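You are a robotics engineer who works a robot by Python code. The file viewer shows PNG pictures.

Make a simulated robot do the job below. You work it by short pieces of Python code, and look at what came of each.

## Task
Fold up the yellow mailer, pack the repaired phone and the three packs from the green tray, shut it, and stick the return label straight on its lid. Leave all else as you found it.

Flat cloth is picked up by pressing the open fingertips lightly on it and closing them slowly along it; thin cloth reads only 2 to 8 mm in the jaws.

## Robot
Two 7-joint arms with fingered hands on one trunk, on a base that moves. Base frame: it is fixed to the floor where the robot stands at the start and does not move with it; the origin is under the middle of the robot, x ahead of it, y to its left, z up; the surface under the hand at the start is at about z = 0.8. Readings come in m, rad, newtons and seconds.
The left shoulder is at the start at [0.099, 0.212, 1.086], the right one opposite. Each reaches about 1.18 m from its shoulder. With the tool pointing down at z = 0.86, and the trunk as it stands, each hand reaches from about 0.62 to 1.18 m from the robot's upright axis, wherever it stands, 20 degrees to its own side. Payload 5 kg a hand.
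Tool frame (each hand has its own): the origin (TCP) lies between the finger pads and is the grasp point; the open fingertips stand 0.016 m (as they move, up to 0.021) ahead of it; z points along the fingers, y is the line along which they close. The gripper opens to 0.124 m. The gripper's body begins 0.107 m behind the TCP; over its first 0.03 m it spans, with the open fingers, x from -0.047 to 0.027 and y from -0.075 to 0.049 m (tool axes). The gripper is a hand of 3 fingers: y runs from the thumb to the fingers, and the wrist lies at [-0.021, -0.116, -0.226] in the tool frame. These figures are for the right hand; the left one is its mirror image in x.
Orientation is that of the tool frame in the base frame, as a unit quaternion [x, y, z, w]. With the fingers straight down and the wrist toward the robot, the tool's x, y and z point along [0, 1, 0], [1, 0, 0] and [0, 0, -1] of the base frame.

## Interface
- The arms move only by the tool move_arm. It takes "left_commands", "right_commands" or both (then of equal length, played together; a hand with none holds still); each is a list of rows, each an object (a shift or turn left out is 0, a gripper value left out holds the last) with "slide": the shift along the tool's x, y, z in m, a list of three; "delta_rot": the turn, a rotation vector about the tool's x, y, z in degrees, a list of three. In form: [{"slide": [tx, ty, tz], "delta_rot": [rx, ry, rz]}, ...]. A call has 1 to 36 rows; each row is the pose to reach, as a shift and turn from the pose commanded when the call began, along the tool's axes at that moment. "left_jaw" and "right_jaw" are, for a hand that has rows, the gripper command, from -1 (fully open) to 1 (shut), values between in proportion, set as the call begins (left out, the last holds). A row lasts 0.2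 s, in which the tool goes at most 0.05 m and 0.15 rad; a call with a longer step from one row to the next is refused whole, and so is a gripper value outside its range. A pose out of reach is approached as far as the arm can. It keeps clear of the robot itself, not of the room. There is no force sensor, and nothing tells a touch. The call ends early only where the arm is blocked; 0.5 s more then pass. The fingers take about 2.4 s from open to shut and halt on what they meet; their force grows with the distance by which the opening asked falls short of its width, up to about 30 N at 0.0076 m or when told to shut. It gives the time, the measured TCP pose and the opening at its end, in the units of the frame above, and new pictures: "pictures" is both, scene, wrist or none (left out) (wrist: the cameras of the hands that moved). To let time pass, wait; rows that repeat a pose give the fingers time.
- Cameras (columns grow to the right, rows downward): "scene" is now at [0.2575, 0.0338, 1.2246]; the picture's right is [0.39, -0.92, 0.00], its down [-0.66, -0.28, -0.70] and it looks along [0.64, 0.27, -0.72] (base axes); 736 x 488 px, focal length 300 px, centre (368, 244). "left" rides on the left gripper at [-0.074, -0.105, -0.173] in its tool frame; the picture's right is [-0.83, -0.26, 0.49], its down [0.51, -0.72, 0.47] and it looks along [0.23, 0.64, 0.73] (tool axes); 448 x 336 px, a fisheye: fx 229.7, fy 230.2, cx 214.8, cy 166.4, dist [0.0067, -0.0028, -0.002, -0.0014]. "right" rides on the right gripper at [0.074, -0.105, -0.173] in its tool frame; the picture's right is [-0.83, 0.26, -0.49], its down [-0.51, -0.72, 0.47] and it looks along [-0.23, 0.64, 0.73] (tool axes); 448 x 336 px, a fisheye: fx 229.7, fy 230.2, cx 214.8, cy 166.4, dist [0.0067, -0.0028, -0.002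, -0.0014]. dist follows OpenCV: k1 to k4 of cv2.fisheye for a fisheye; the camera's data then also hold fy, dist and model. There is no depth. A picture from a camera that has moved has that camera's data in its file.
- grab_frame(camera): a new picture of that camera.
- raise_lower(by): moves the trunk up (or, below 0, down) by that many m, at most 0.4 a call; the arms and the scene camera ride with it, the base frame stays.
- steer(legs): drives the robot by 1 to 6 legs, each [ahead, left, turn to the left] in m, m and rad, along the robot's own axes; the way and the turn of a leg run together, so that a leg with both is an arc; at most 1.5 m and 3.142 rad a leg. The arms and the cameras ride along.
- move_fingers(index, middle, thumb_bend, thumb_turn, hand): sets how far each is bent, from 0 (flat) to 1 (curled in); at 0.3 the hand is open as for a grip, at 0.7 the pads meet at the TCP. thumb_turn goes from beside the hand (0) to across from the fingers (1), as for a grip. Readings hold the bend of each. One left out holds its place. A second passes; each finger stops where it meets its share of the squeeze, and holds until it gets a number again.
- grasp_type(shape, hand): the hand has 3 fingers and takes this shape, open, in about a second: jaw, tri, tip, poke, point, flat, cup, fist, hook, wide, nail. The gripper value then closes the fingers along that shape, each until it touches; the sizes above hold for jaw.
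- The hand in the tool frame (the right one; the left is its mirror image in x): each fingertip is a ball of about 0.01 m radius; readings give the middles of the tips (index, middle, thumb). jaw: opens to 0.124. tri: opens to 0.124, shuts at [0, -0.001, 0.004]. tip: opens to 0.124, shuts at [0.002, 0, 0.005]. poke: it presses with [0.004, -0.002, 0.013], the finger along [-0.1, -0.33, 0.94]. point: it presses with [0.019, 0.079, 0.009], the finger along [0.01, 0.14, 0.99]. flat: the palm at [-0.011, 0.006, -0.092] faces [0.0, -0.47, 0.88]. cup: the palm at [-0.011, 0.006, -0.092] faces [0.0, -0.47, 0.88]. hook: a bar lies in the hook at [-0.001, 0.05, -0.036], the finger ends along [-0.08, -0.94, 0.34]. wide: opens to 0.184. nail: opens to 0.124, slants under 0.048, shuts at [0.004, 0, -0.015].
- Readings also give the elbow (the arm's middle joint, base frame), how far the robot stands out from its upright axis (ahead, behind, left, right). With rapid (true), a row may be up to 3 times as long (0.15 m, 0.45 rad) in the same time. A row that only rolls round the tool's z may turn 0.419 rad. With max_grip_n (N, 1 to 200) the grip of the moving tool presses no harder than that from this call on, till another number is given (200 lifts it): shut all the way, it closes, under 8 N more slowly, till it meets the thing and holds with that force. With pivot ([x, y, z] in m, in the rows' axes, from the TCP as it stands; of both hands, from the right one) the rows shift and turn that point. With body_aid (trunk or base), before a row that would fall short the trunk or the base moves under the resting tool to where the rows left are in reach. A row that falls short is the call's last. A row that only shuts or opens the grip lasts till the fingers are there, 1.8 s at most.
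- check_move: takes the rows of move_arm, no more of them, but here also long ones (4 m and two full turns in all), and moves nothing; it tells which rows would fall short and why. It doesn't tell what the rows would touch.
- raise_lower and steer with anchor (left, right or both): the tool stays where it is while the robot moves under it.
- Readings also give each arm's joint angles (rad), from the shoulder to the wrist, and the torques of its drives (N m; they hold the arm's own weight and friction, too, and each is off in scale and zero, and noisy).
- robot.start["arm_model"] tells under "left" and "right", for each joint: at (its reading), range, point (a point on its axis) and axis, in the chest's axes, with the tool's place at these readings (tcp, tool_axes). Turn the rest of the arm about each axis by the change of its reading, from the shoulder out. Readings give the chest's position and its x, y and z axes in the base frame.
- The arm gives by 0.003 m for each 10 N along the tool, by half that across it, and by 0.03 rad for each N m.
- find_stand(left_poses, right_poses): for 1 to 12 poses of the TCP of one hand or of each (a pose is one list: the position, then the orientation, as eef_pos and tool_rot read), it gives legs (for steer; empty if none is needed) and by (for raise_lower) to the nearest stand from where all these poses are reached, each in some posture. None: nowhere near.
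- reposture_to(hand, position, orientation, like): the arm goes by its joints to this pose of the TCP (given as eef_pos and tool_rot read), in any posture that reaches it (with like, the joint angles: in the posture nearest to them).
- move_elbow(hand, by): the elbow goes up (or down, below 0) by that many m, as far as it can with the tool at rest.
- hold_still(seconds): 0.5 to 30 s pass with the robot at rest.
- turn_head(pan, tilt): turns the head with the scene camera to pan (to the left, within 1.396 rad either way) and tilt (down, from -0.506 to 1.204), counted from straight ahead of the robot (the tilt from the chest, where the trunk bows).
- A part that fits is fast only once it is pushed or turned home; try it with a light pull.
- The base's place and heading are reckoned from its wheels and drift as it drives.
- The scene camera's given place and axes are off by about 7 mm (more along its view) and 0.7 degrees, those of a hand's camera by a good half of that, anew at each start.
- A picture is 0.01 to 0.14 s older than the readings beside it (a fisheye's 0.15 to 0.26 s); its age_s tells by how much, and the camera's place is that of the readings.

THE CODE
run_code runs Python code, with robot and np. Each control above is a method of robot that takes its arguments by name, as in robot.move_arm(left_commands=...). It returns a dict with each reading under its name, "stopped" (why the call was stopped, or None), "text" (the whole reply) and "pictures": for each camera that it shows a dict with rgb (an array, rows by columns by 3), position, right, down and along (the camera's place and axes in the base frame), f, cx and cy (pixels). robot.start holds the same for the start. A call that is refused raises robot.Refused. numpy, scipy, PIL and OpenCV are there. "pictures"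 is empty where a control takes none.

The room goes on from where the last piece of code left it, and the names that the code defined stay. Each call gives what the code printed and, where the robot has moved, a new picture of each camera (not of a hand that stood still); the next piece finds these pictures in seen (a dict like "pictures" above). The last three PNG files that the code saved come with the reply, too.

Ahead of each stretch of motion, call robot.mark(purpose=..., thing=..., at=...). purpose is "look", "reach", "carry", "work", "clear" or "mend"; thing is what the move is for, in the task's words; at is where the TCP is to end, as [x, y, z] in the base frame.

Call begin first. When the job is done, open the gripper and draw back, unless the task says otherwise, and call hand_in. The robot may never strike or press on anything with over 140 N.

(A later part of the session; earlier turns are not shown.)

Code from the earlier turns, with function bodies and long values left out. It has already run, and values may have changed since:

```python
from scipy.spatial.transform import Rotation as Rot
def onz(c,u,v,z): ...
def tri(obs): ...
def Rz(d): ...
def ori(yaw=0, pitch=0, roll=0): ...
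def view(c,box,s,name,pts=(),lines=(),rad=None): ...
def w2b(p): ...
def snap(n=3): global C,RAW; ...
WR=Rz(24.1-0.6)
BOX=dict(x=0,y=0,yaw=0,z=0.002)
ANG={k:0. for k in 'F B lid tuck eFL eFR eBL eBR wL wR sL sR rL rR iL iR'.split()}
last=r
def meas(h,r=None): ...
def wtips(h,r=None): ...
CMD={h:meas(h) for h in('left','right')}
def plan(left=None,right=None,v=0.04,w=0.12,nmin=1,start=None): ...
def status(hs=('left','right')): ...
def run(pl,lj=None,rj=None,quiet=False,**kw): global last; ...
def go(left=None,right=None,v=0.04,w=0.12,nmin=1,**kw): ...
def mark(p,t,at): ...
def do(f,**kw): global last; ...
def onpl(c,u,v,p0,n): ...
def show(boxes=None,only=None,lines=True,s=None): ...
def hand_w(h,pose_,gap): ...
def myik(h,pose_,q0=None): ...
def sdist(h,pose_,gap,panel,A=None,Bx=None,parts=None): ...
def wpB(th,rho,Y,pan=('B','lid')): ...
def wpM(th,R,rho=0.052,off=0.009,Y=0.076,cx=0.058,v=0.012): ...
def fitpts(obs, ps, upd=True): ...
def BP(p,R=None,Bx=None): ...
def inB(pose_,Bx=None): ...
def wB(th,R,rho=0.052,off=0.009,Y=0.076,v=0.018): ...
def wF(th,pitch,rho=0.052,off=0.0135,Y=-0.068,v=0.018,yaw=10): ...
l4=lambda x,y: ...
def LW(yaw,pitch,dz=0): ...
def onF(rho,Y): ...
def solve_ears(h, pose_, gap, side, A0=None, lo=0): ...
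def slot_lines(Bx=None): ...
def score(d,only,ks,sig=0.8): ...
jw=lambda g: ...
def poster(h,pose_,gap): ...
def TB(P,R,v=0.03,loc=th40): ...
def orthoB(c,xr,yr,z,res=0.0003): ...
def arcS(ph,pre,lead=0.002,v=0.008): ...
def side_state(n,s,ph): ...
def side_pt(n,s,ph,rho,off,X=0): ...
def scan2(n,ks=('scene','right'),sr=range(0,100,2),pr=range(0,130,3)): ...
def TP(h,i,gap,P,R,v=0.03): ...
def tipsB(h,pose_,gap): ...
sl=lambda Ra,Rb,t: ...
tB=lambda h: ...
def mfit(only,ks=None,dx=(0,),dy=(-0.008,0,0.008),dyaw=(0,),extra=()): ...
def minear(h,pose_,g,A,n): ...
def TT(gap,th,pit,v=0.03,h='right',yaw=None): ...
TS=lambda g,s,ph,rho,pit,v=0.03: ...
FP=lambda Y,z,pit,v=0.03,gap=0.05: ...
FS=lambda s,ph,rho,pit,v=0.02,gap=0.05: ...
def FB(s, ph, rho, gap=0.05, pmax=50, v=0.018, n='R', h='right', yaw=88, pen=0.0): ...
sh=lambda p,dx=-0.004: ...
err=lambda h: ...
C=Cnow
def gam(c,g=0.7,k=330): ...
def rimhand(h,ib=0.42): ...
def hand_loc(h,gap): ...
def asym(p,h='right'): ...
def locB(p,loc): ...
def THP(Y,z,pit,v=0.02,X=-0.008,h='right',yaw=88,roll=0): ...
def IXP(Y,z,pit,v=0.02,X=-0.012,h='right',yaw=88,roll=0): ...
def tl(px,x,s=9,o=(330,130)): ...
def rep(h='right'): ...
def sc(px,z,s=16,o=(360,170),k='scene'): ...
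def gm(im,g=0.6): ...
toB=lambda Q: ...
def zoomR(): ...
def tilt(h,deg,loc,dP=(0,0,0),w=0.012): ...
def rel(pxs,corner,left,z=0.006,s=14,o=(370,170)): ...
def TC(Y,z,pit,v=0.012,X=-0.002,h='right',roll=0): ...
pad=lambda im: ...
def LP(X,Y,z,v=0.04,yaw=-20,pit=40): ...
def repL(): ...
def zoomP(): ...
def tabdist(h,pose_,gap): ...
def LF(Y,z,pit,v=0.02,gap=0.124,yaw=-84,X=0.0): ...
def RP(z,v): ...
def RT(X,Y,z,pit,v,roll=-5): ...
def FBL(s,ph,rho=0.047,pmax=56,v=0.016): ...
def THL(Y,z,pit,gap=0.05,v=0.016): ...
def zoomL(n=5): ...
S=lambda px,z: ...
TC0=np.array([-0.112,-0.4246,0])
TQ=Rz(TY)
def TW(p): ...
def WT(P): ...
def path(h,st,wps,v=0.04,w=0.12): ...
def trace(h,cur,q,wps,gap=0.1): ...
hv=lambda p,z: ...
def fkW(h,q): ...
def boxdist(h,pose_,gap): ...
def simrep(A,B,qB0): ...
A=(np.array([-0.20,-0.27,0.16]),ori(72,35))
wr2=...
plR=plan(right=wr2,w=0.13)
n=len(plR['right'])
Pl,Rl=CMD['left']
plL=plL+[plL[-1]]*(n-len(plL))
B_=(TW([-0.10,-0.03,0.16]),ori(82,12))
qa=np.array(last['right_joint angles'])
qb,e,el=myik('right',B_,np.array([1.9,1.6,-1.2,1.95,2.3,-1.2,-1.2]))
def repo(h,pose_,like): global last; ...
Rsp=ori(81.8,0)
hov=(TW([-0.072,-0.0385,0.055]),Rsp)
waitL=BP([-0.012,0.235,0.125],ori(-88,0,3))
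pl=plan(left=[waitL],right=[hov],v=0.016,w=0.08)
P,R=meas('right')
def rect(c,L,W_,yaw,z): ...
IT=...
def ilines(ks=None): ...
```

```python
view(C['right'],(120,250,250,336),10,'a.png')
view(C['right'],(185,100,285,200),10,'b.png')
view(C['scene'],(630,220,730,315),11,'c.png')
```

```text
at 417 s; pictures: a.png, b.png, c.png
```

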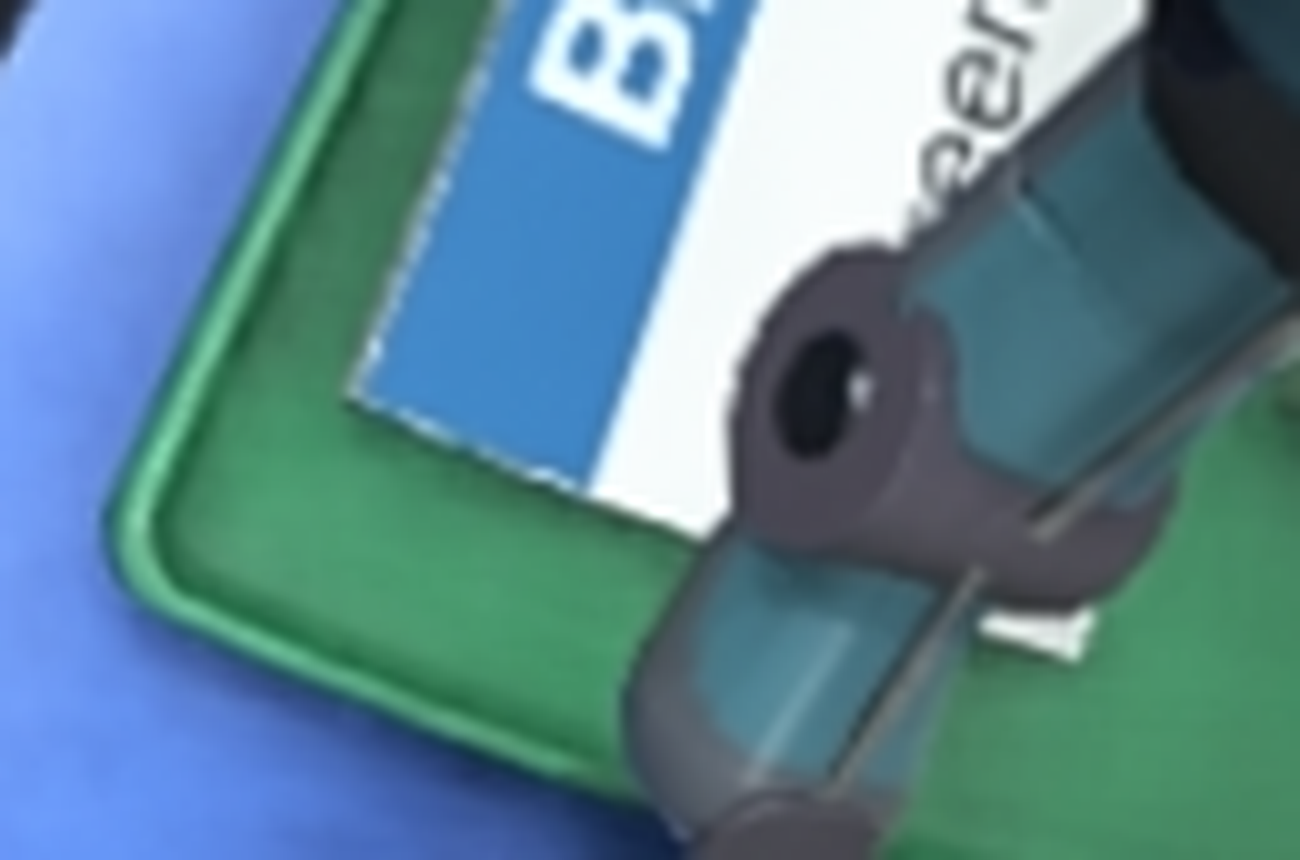

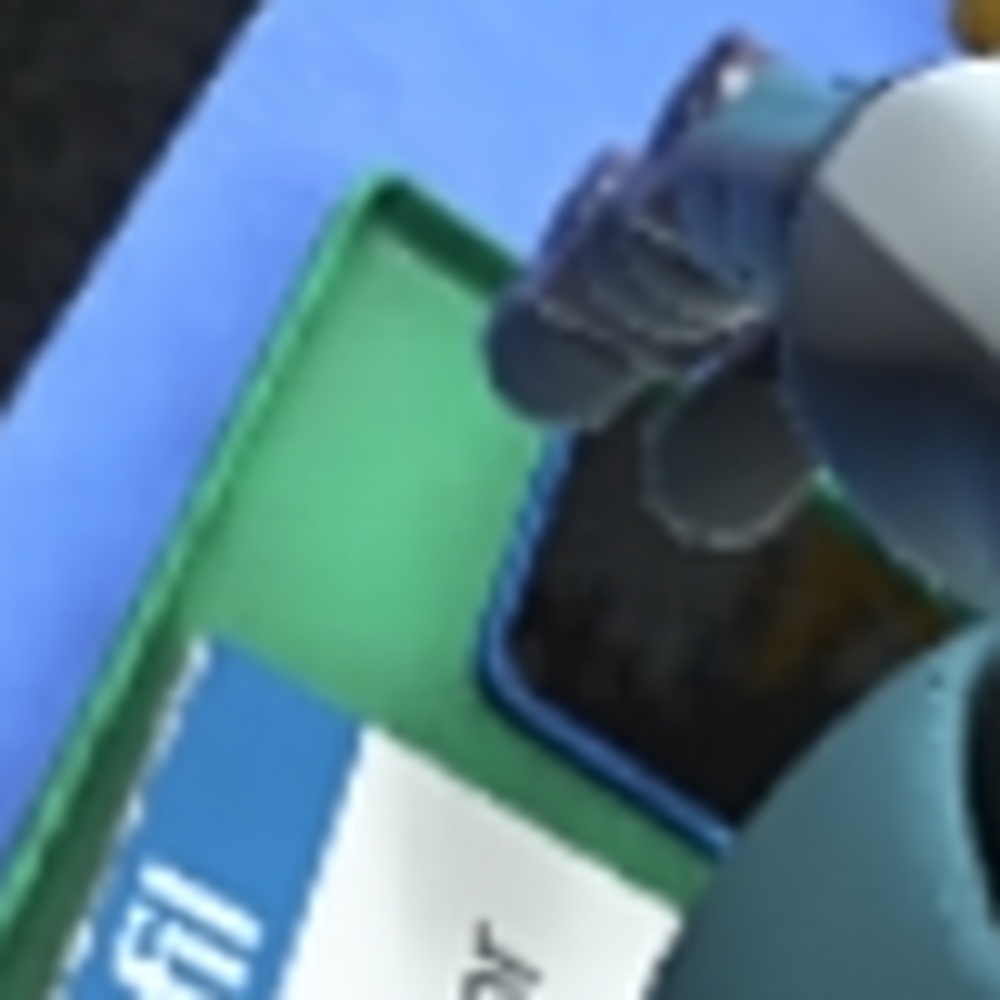

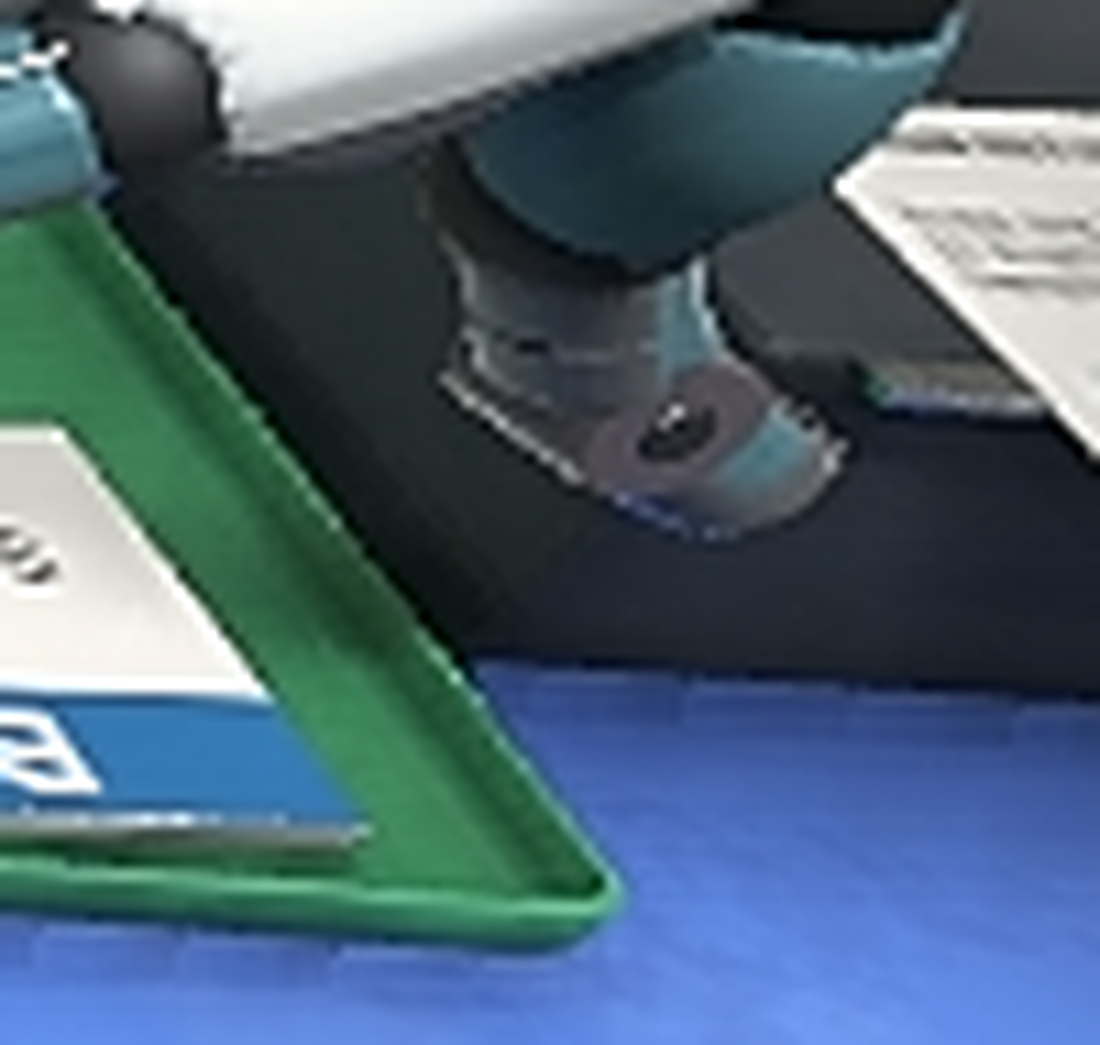

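```python
P,R=meas('right'); loc=lambda X:((X-P)@R).round(4)
cR_,cS=C['right'],C['scene']
X,res=tri([(cR_,202.0,289.5),(cS,691.6,259.1)]); print('thumb IP hub face',loc(X),res)
for nm,uv in (('ix DIP',(470+645/6,150+660/6)),('ix PIP',(470+770/6,150+588/6))):
    X=onpl(cS,*uv,P+R@[0.0096+0.011,0,0],R[:,0]); print(nm,loc(X))
X,res=tri([(cR_,120+34.8,250+39.8),(cS,630+372/11,220+829/11)]); print('sp FR',WT(X).round(4),res)
X,res=tri([(cR_,185+20.2,100+63.2),(cS,470+545/6,150+848/6)]); print('sp FL',WT(X).round(4),res)
X,res=tri([(cR_,120+108.2,250+66.0),(cS,630+66/11,220+430/11)]); print('sp BR',WT(X).round(4),res)
print('FR bottom',WT(onpl(cS,630+352/11,220+848/11,TW([-0.0896,0,0]),TQ[:,0])).round(4),'top',WT(onpl(cS,630+372/11,220+829/11,TW([-0.0896,0,0]),TQ[:,0])).round(4))
print('rim inner right',WT(onz(cR_,120+40,250+68.5,0.013)).round(4),'front',WT(onz(cR_,120+24,250+33,0.013)).round(4))
print('phone',[WT(onz(cR_,185+a/10,100+b/10,0.012)).round(4).tolist() for a,b in ((500,650),(600,745),(720,830),(545,470))])
```

```text
thumb IP hub face [ 0.0095 -0.0783 -0.0347] [array([-0.3, -0. ]), array([-0.1, -0.1])]
ix DIP [ 0.0206  0.0949 -0.0353]
ix PIP [ 0.0206  0.0779 -0.0623]
sp FR [-0.0901 -0.1224  0.0106] [array([-0.5, -0. ]), array([-0.2, -0.3])]
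sp FL [-0.0952  0.0447  0.0092] [array([-0.5, -0. ]), array([-0.2, -0.3])]
sp BR [-0.0062 -0.12    0.0106] [array([-1.3, -0. ]), array([-0.3, -0.7])]
FR bottom [-0.0896 -0.1241  0.0044] top [-0.0896 -0.1238  0.0094]
rim inner right [-0.0751 -0.1465  0.013 ] front [-0.1021 -0.121   0.013 ]
phone [[-0.0555, 0.0695, 0.012], [-0.0365, 0.0649, 0.012], [-0.0143, 0.064, 0.012], [-0.0577, 0.1065, 0.012]]
at 417 s; pictures: none, as the robot has not moved
```

```python
do('move_fingers',index=0.08,middle=0.09,hand='right')
do('move_fingers',thumb_bend=0.18,hand='right')
def tl(h='right'):
    P,R=meas(h); return ((wtips(h)-P)@R).round(4)
T=tl(); print(T.tolist(),last['right_bend'],last['right_finger_gap']); d=(T[0]+T[1])/2-T[2]; print('dist',np.hypot(d[1],d[2]),'tilt',np.degrees(np.arctan2(-d[2],d[1])))
snap(4)
view(C['right'],(100,40,340,336),4,'a.png',pts=wtips('right'),rad=0.01)
view(C['scene'],(500,150,736,320),6,'b.png',pts=wtips('right'),rad=0.01)
```

```text
[[0.0143, 0.1082, -0.019], [-0.0147, 0.1156, -0.0093], [-0.0229, -0.0808, -0.0047]] [0.08, 0.09, 0.27, 1.0] 0.1781
dist 0.19293157465796 tilt 2.8075334613972154
at 419 s; pictures: scene, a.png, b.png
```

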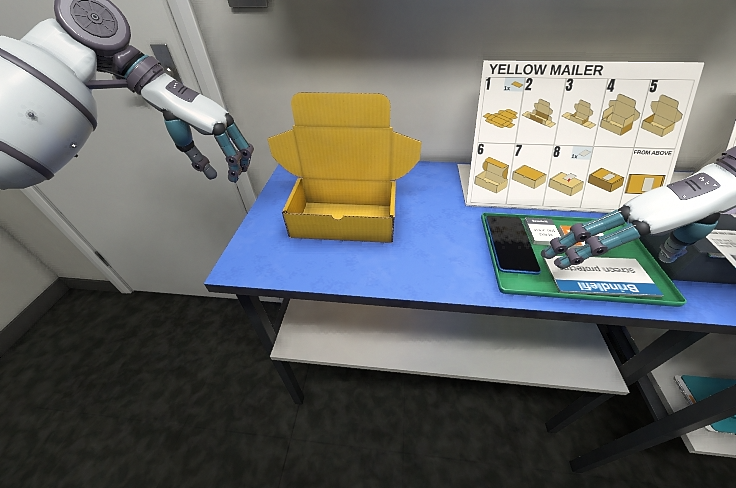

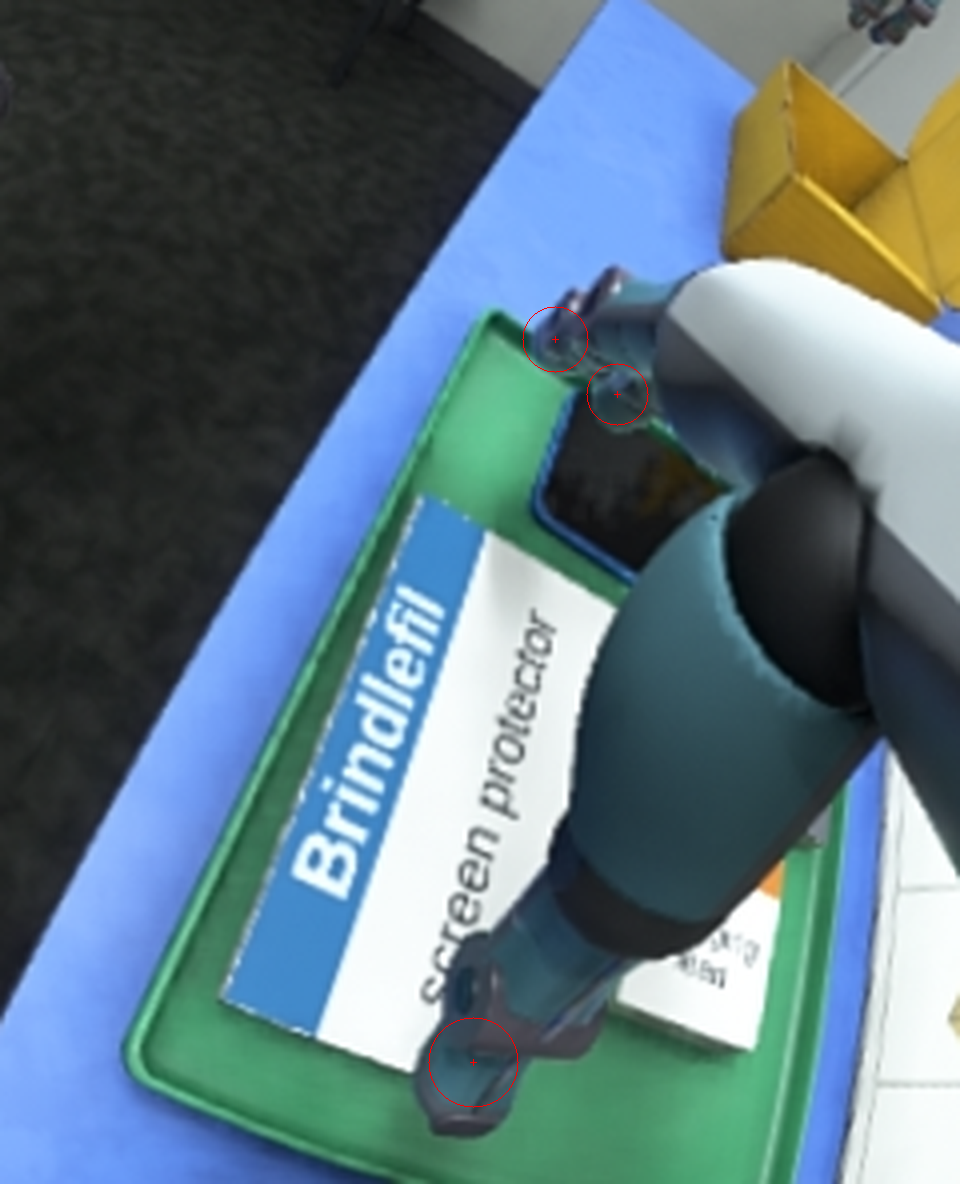

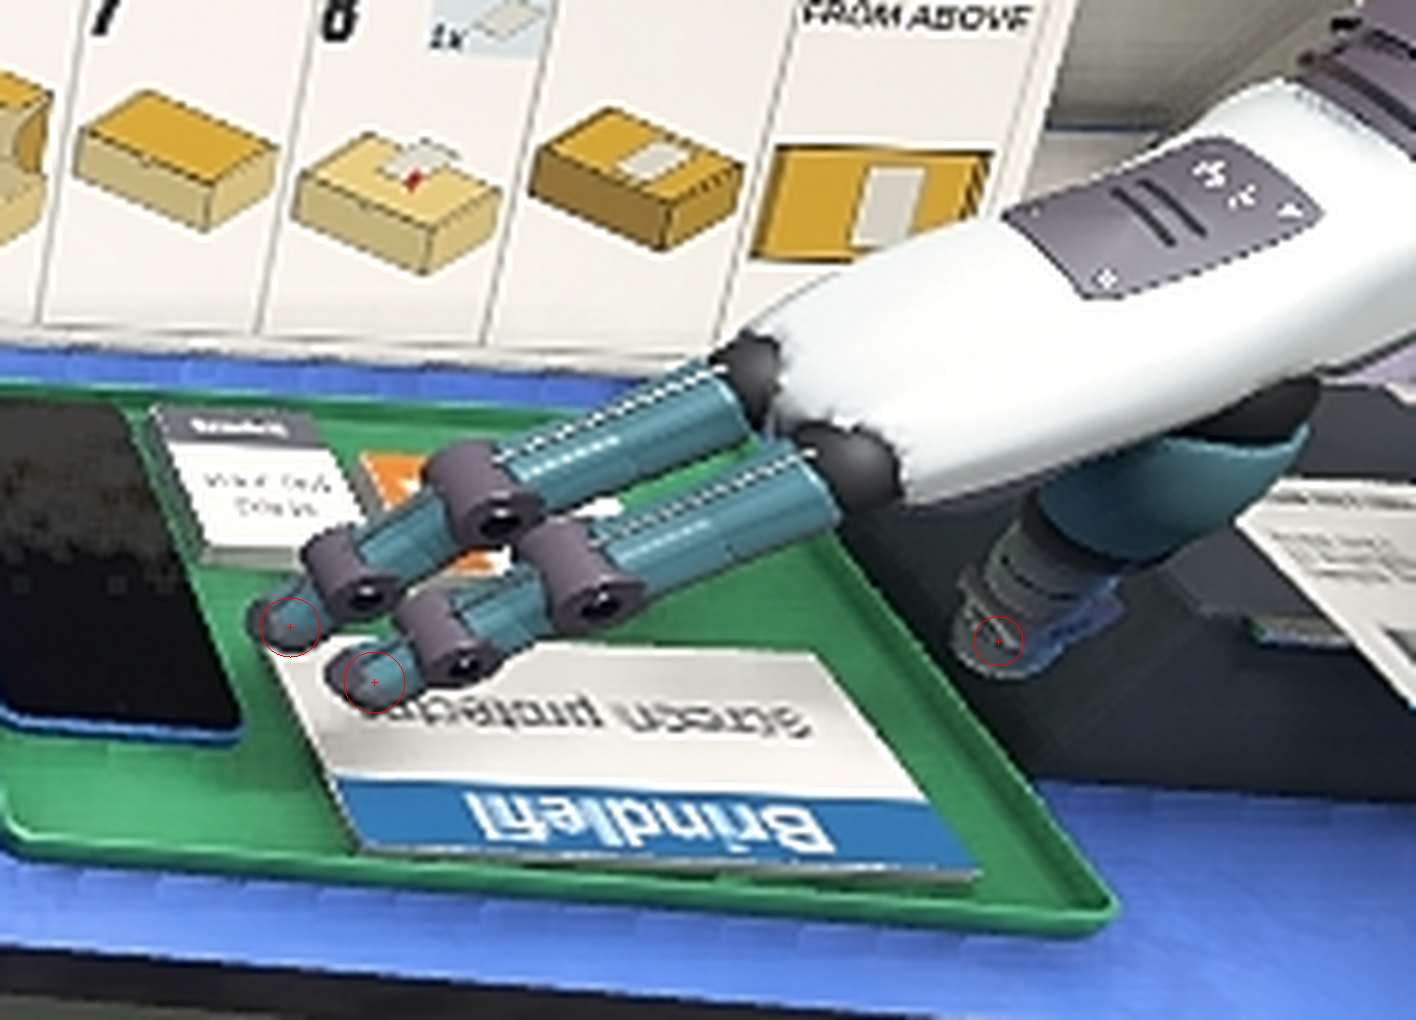

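```python
P,R=meas('right'); cR_,cS=C['right'],C['scene']
view(cR_,(190,255,270,336),12,'a.png'); view(cS,(645,215,705,275),16,'b.png')
for nm,uv,x in (('ix DIP',(500+461/6,150+663/6),0.0143+0.011),('ix PIP',(500+597/6,150+602/6),0.013+0.012),('md DIP',(500+366/6,150+595/6),-0.0147+0.011),('md PIP',(500+503/6,150+519/6),-0.0147+0.012)):
    X=onpl(cS,*uv,P+R@[x,0,0],R[:,0]); print(nm,loc(X))
print(last['text'][-1500:])
```

```text
ix DIP [ 0.0253  0.0997 -0.0391]
ix PIP [ 0.025   0.0782 -0.062 ]
md DIP [-0.0037  0.1095 -0.0335]
md PIP [-0.0027  0.0888 -0.0631]
clock: 419.1
left_eef_pos: [0.6082, 0.7704, 0.9245]
left_tool_rot: [0.99, 0.141, 0.027, -0.004]
left_finger_gap: 0.0264
left_shape: jaw
left_bend: [0.61, 0.62, 0.61, 1.0]
left_fingertips: [[-0.0076, 0.0224, 0.0051], [0.0162, 0.0223, 0.0042], [-0.0003, -0.0224, 0.0026]]
left_joint angles: [1.88, 0.737, -0.887, 1.379, 1.81, -1.651, -1.098]
left_joint torques: [33.3, 7.36, 18.2, 7.93, 1.21, 0.48, 0.44]
left_elbow: [0.171, 0.8797, 0.9922]
right_eef_pos: [0.6517, 0.0416, 0.8546]
right_tool_rot: [-0.134, 0.991, 0.0, -0.001]
right_finger_gap: 0.1781
right_shape: fingers
right_bend: [0.08, 0.09, 0.27, 1.0]
right_fingertips: [[0.0143, 0.1082, -0.019], [-0.0147, 0.1156, -0.0093], [-0.0229, -0.0808, -0.0047]]
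right_joint angles: [1.892, 1.576, -1.281, 1.943, 2.147, -1.251, -1.148]
right_joint torques: [19.2, 11.49, 17.89, 0.55, 1.25, 0.47, -0.07]
right_elbow: [0.3661, -0.3512, 1.0901]
trunk travel left (down, up): [-0.277, 0.286]
robot x, y, heading: [-0.0356, 0.223, 0.427]
stands out: [0.895, 0.297, 0.607, 0.765]
chest position: [0.0386, 0.2551, 1.1004]
chest axes: [[0.7368, 0.333, -0.5884], [-0.4118, 0.9113, 0.0], [0.5362, 0.2423, 0.8086]]
head pan, tilt: [-0.101, 0.798]
at 419 s; pictures: a.png, b.png
```

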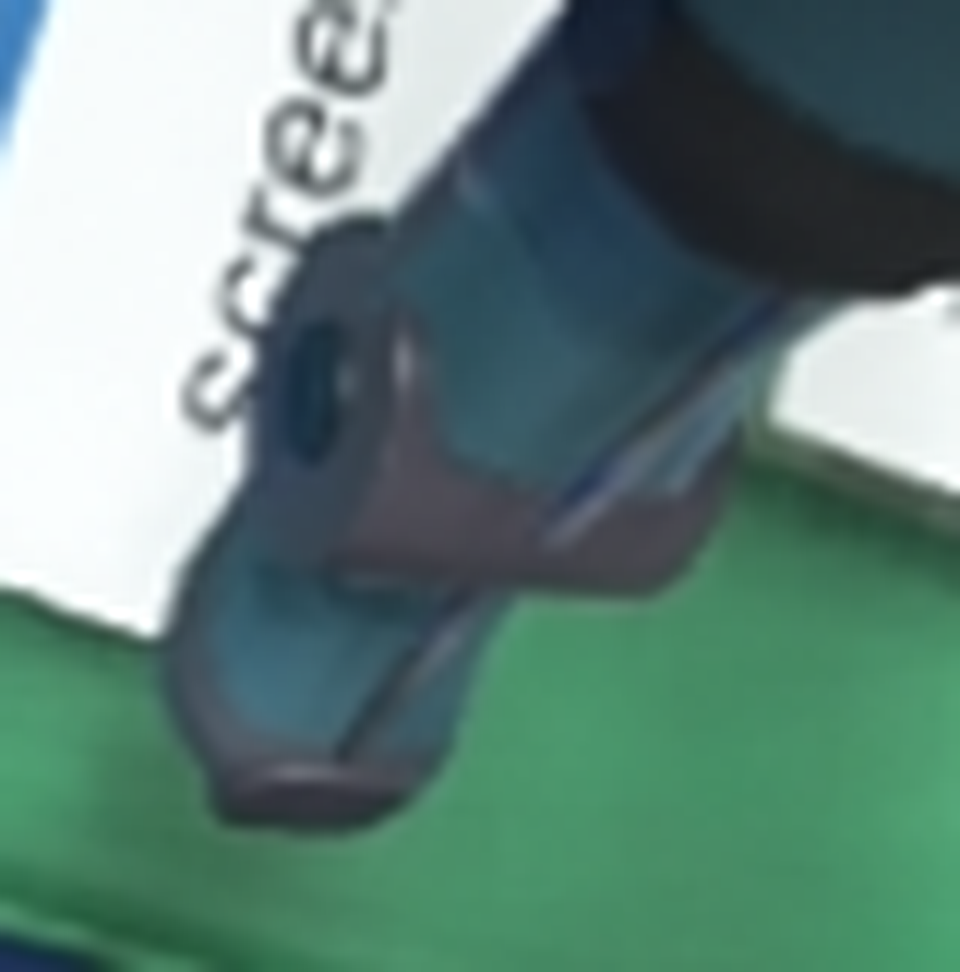

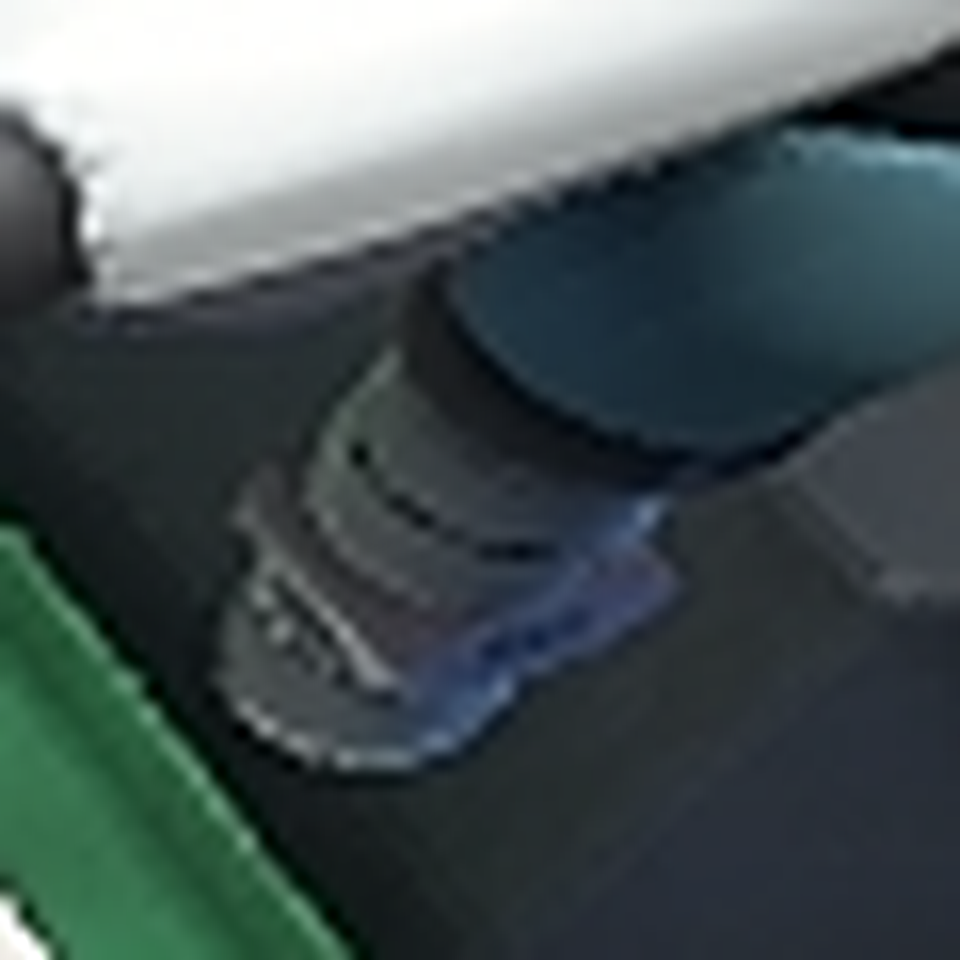

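```python
X,res=tri([(cR_,215.8,287.7),(cS,678.75,254.9)]); print('thumb IP hub face',loc(X),res)
do('grasp_type',shape='wide',hand='right'); print(tl().tolist(),last['right_bend'])
do('move_fingers',thumb_bend=0.10,thumb_turn=0.88,hand='right')
T=tl(); print(T.tolist(),last['right_bend'],last['right_finger_gap']); d=(T[0]+T[1])/2-T[2]; print('dist',np.hypot(d[1],d[2]),'tilt',np.degrees(np.arctan2(-d[2],d[1])))
snap(4); cR_,cS=C['right'],C['scene']
view(cR_,(160,250,260,336),10,'a.png',pts=wtips('right'),rad=0.01); view(cS,(650,215,720,280),14,'b.png',pts=wtips('right'),rad=0.01)
```

```text
thumb IP hub face [-0.0037 -0.0721 -0.0289] [array([ 0.5, -0. ]), array([0.1, 0.2])]
[[0.0086, 0.0933, -0.0111], [-0.0147, 0.0954, -0.0115], [-0.0011, -0.0979, -0.0136]] [0.2, 0.2, 0.0, 1.0]
[[0.0092, 0.101, -0.0191], [-0.0151, 0.1024, -0.018], [0.0226, -0.0936, -0.0076]] [0.15, 0.16, 0.16, 0.9] 0.1798
dist 0.19560672917872743 tilt 3.209076335970529
at 421 s; pictures: scene, a.png, b.png
```

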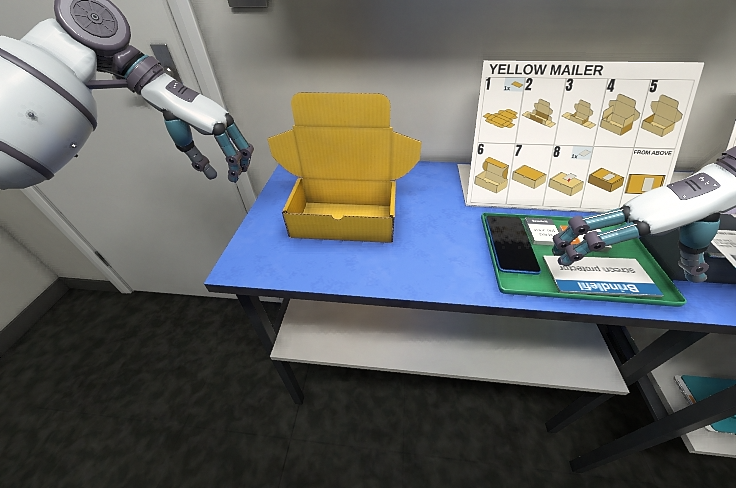

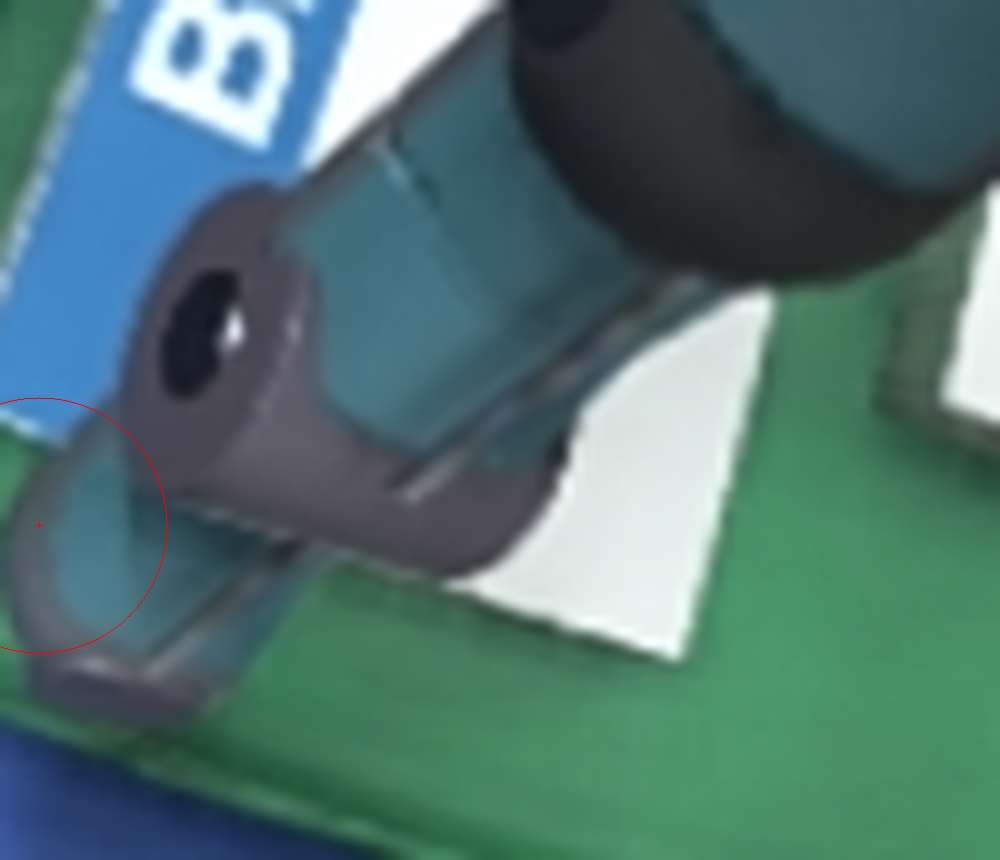

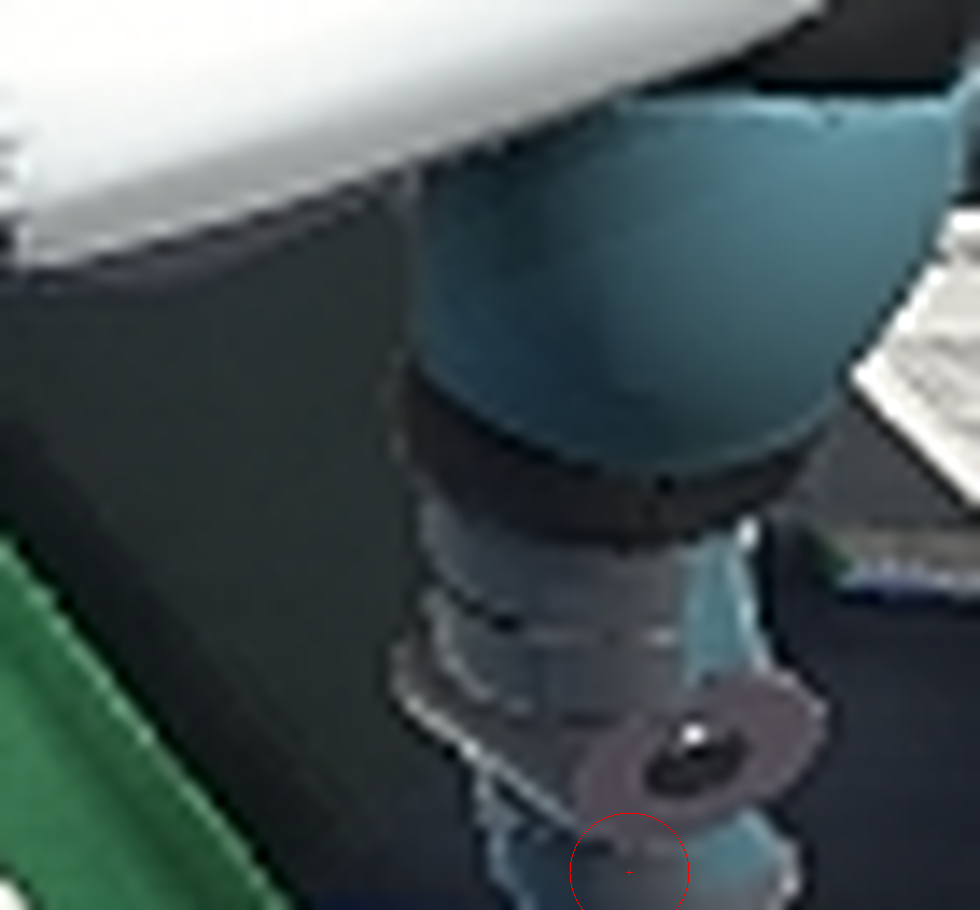

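```python
X,res=tri([(cR_,180.0,288.3),(cS,699.6,269.3)]); print('thumb IP hub face',loc(X),res)
do('move_fingers',thumb_bend=0.10,thumb_turn=0.95,hand='right'); print(tl().tolist(),last['right_bend'])
T=tl(); d=(T[0]+T[1])/2-T[2]; print('dist',np.hypot(d[1],d[2]),'tilt',np.degrees(np.arctan2(-d[2],d[1])))
snap(4); cR_,cS=C['right'],C['scene']
view(cR_,(160,250,260,336),10,'a.png',pts=wtips('right'),rad=0.01); view(cS,(650,225,720,290),14,'b.png',pts=wtips('right'),rad=0.01)
```

```text
thumb IP hub face [ 0.0239 -0.0826 -0.0297] [array([-2.4, -0. ]), array([-0.7, -0.9])]
[[0.0092, 0.101, -0.0191], [-0.0151, 0.1024, -0.018], [0.0105, -0.0932, -0.0068]] [0.15, 0.16, 0.17, 0.95]
dist 0.19525386679909826 tilt 3.450033642351708
at 422 s; pictures: scene, a.png, b.png
```

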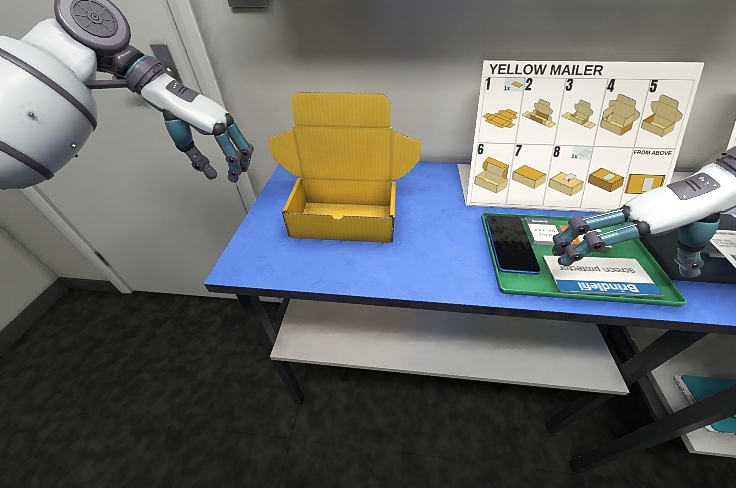

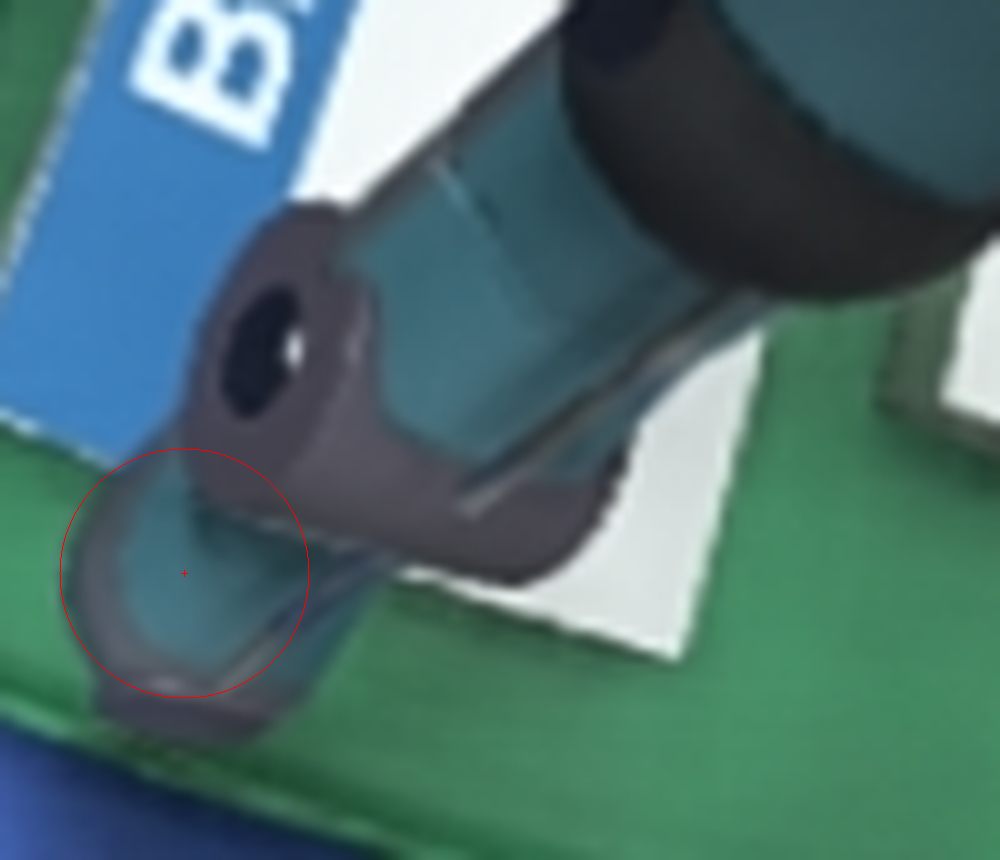

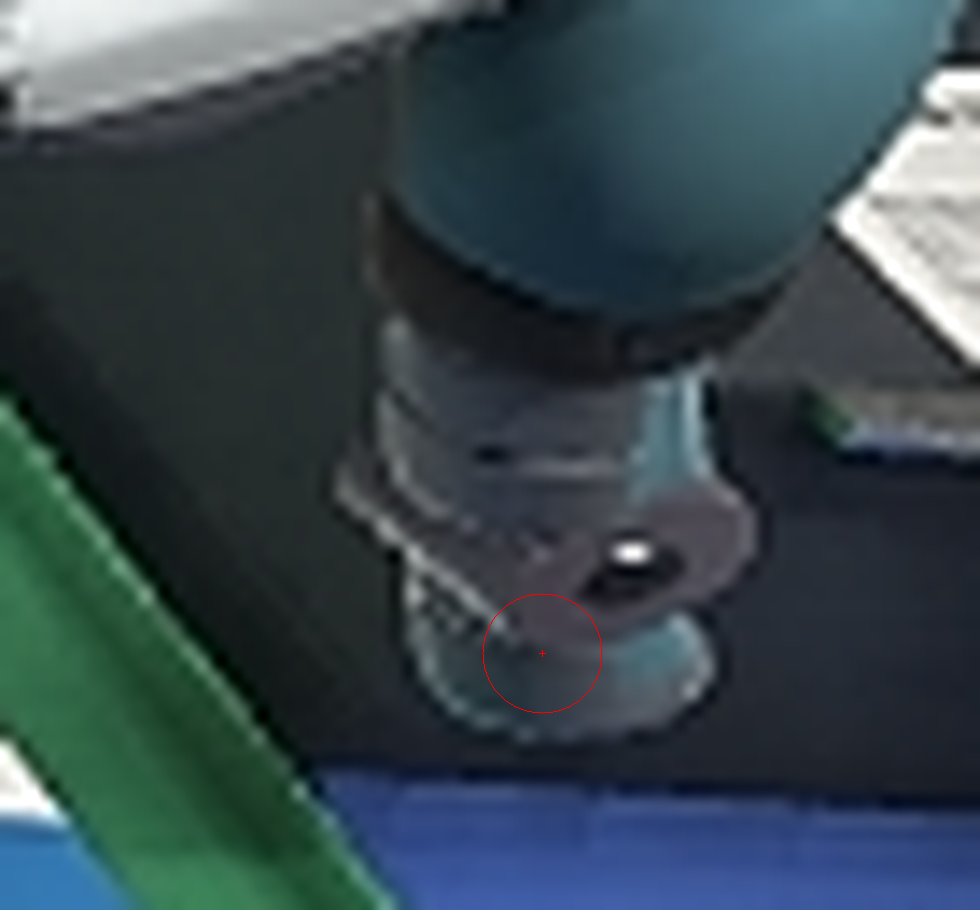

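```python
T=tl(); FM=(T[0]+T[1])/2
Rg=ori(81.8,-3.6)
def atloc(Pw,loc_,R,v=0.02): return (np.array(Pw)-R@loc_,R,v)
g1=atloc(TW([-0.0755,0.0602,0.03]),FM,Rg,0.015); g2=atloc(TW([-0.0755,0.0602,0.0115]),FM,Rg,0.005)
print([WT(g2[0]+Rg@t).round(4).tolist() for t in T])
mark('reach','screen protector pack',g2[0])
go(right=[g1,g2],quiet=True); do('hold_still',seconds=0.5)
tT=lambda h='right':[WT(t).round(4).tolist() for t in wtips(h)]
print(tT(),(err('right')*1000).round(1),last['right_bend'])
snap(4); view(C['right'],(130,60,300,336),4,'a.png',pts=wtips('right'),rad=0.01); view(C['scene'],(500,200,720,320),7,'b.png',pts=wtips('right'),rad=0.01)
```

```text
[[-0.0876, 0.0591, 0.0121], [-0.0634, 0.0613, 0.0109], [-0.0821, -0.1354, 0.012]]
[[-0.0873, 0.0593, 0.0141], [-0.0634, 0.0611, 0.0134], [-0.0826, -0.1357, 0.0166]] [ 1.  -0.   3.1] [0.15, 0.16, 0.18, 0.94]
at 425 s; pictures: scene, right, a.png, b.png
```

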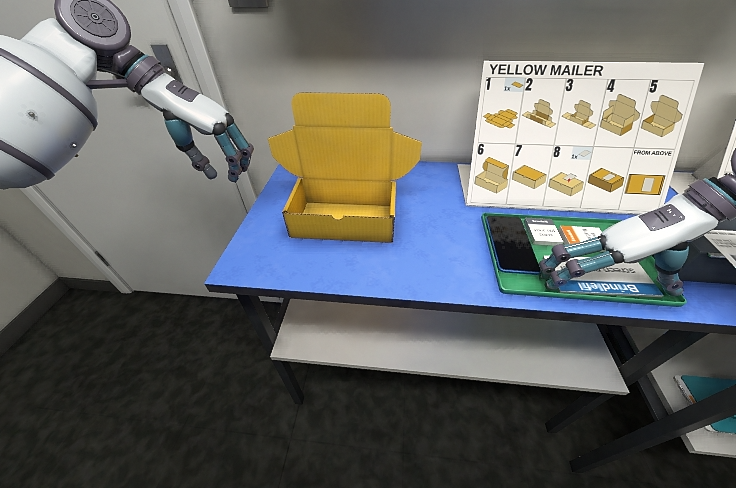

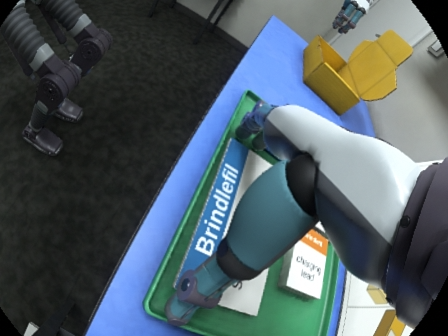

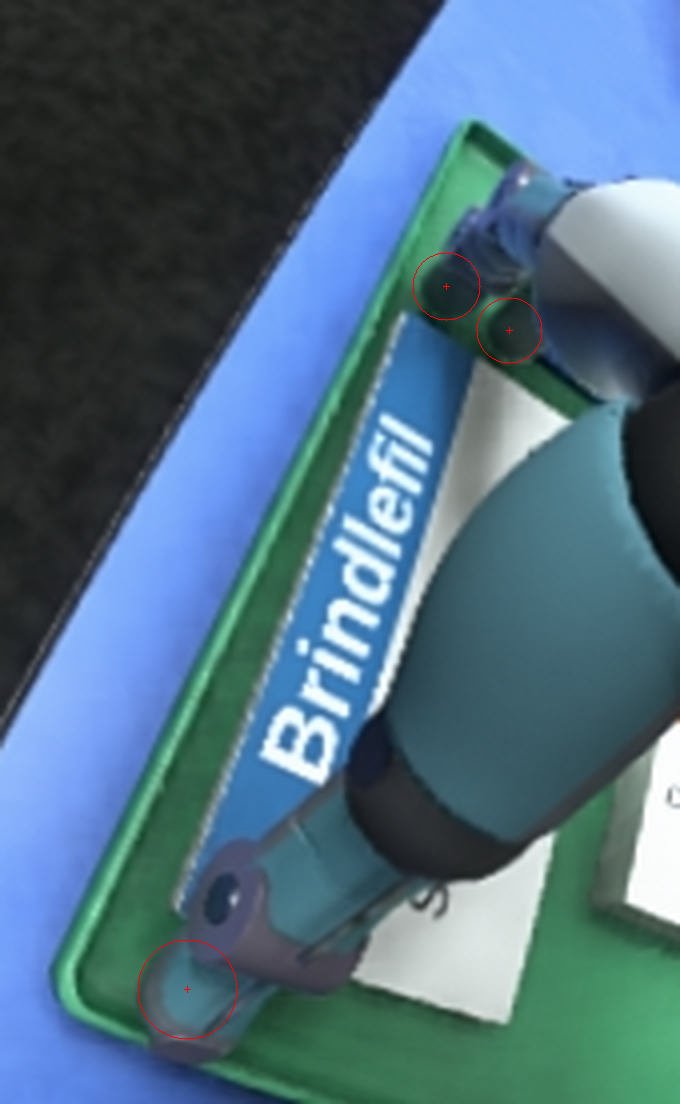

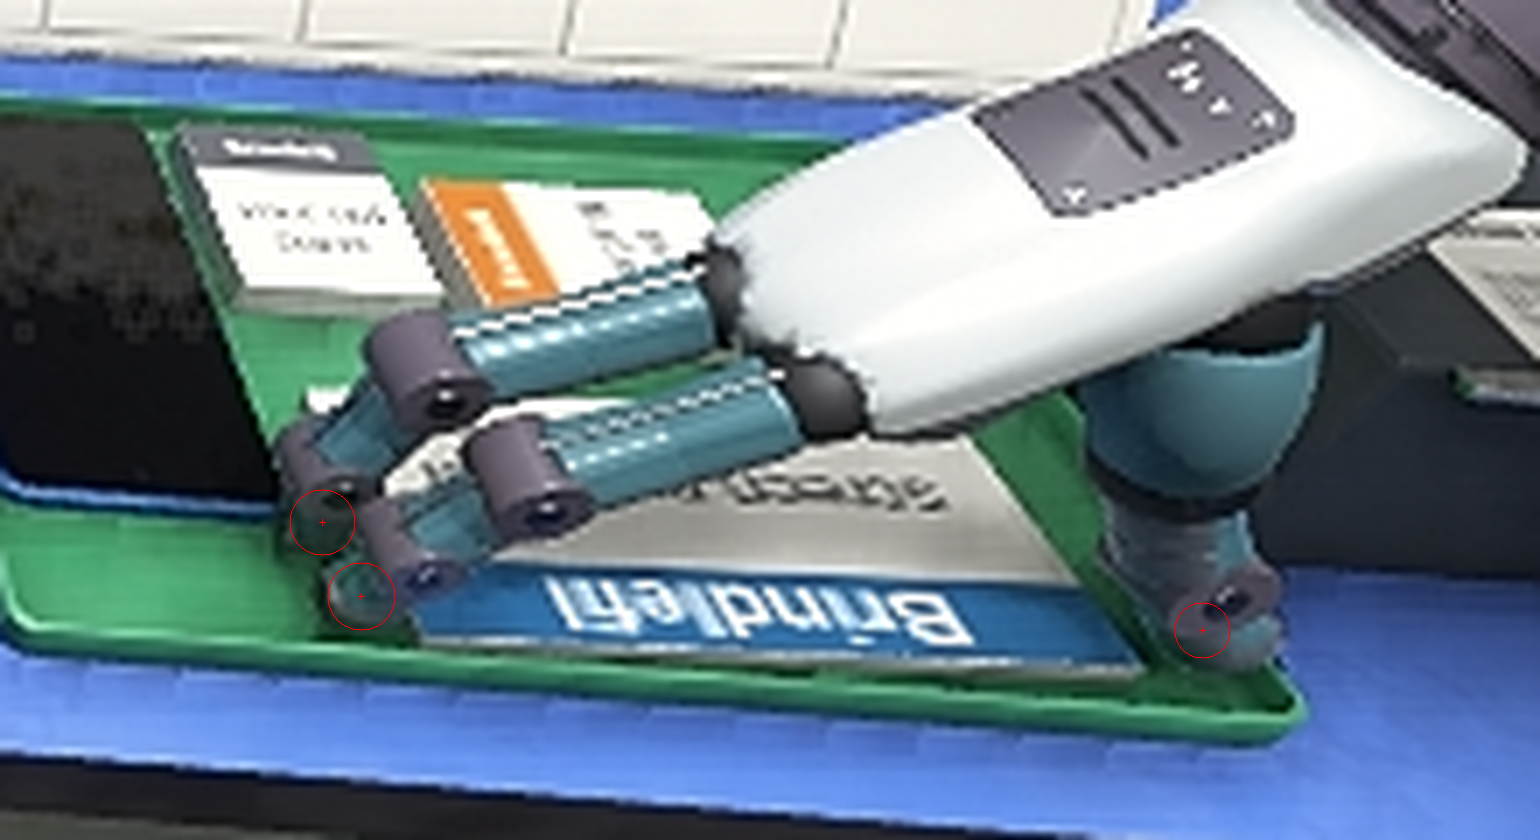

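```python
mark('work','screen protector pack (grip)',g2[0])
do('move_fingers',thumb_bend=0.22,thumb_turn=0.97,hand='right'); print(tT(),(err('right')*1000).round(1),last['right_bend'])
do('hold_still',seconds=0.5); print(tT(),(err('right')*1000).round(1),last['right_bend'],tl().tolist())
snap(4); view(C['right'],(130,60,300,336),4,'a.png',pts=wtips('right'),rad=0.01); view(C['scene'],(500,200,720,320),7,'b.png',pts=wtips('right'),rad=0.01)
```

```text
[[-0.0869, 0.0611, 0.0165], [-0.0627, 0.0617, 0.0158], [-0.0732, -0.121, 0.0132]] [ 0.8 -0.   6. ] [0.14, 0.15, 0.2, 1.0]
[[-0.0874, 0.0608, 0.0154], [-0.0634, 0.0622, 0.0144], [-0.0758, -0.1202, 0.0115]] [0.4 1.4 4.6] [0.14, 0.16, 0.18, 0.99] [[0.0091, 0.1008, -0.0201], [-0.0149, 0.1015, -0.0191], [0.0039, -0.0795, -0.0008]]
at 426 s; pictures: scene, right, a.png, b.png
```

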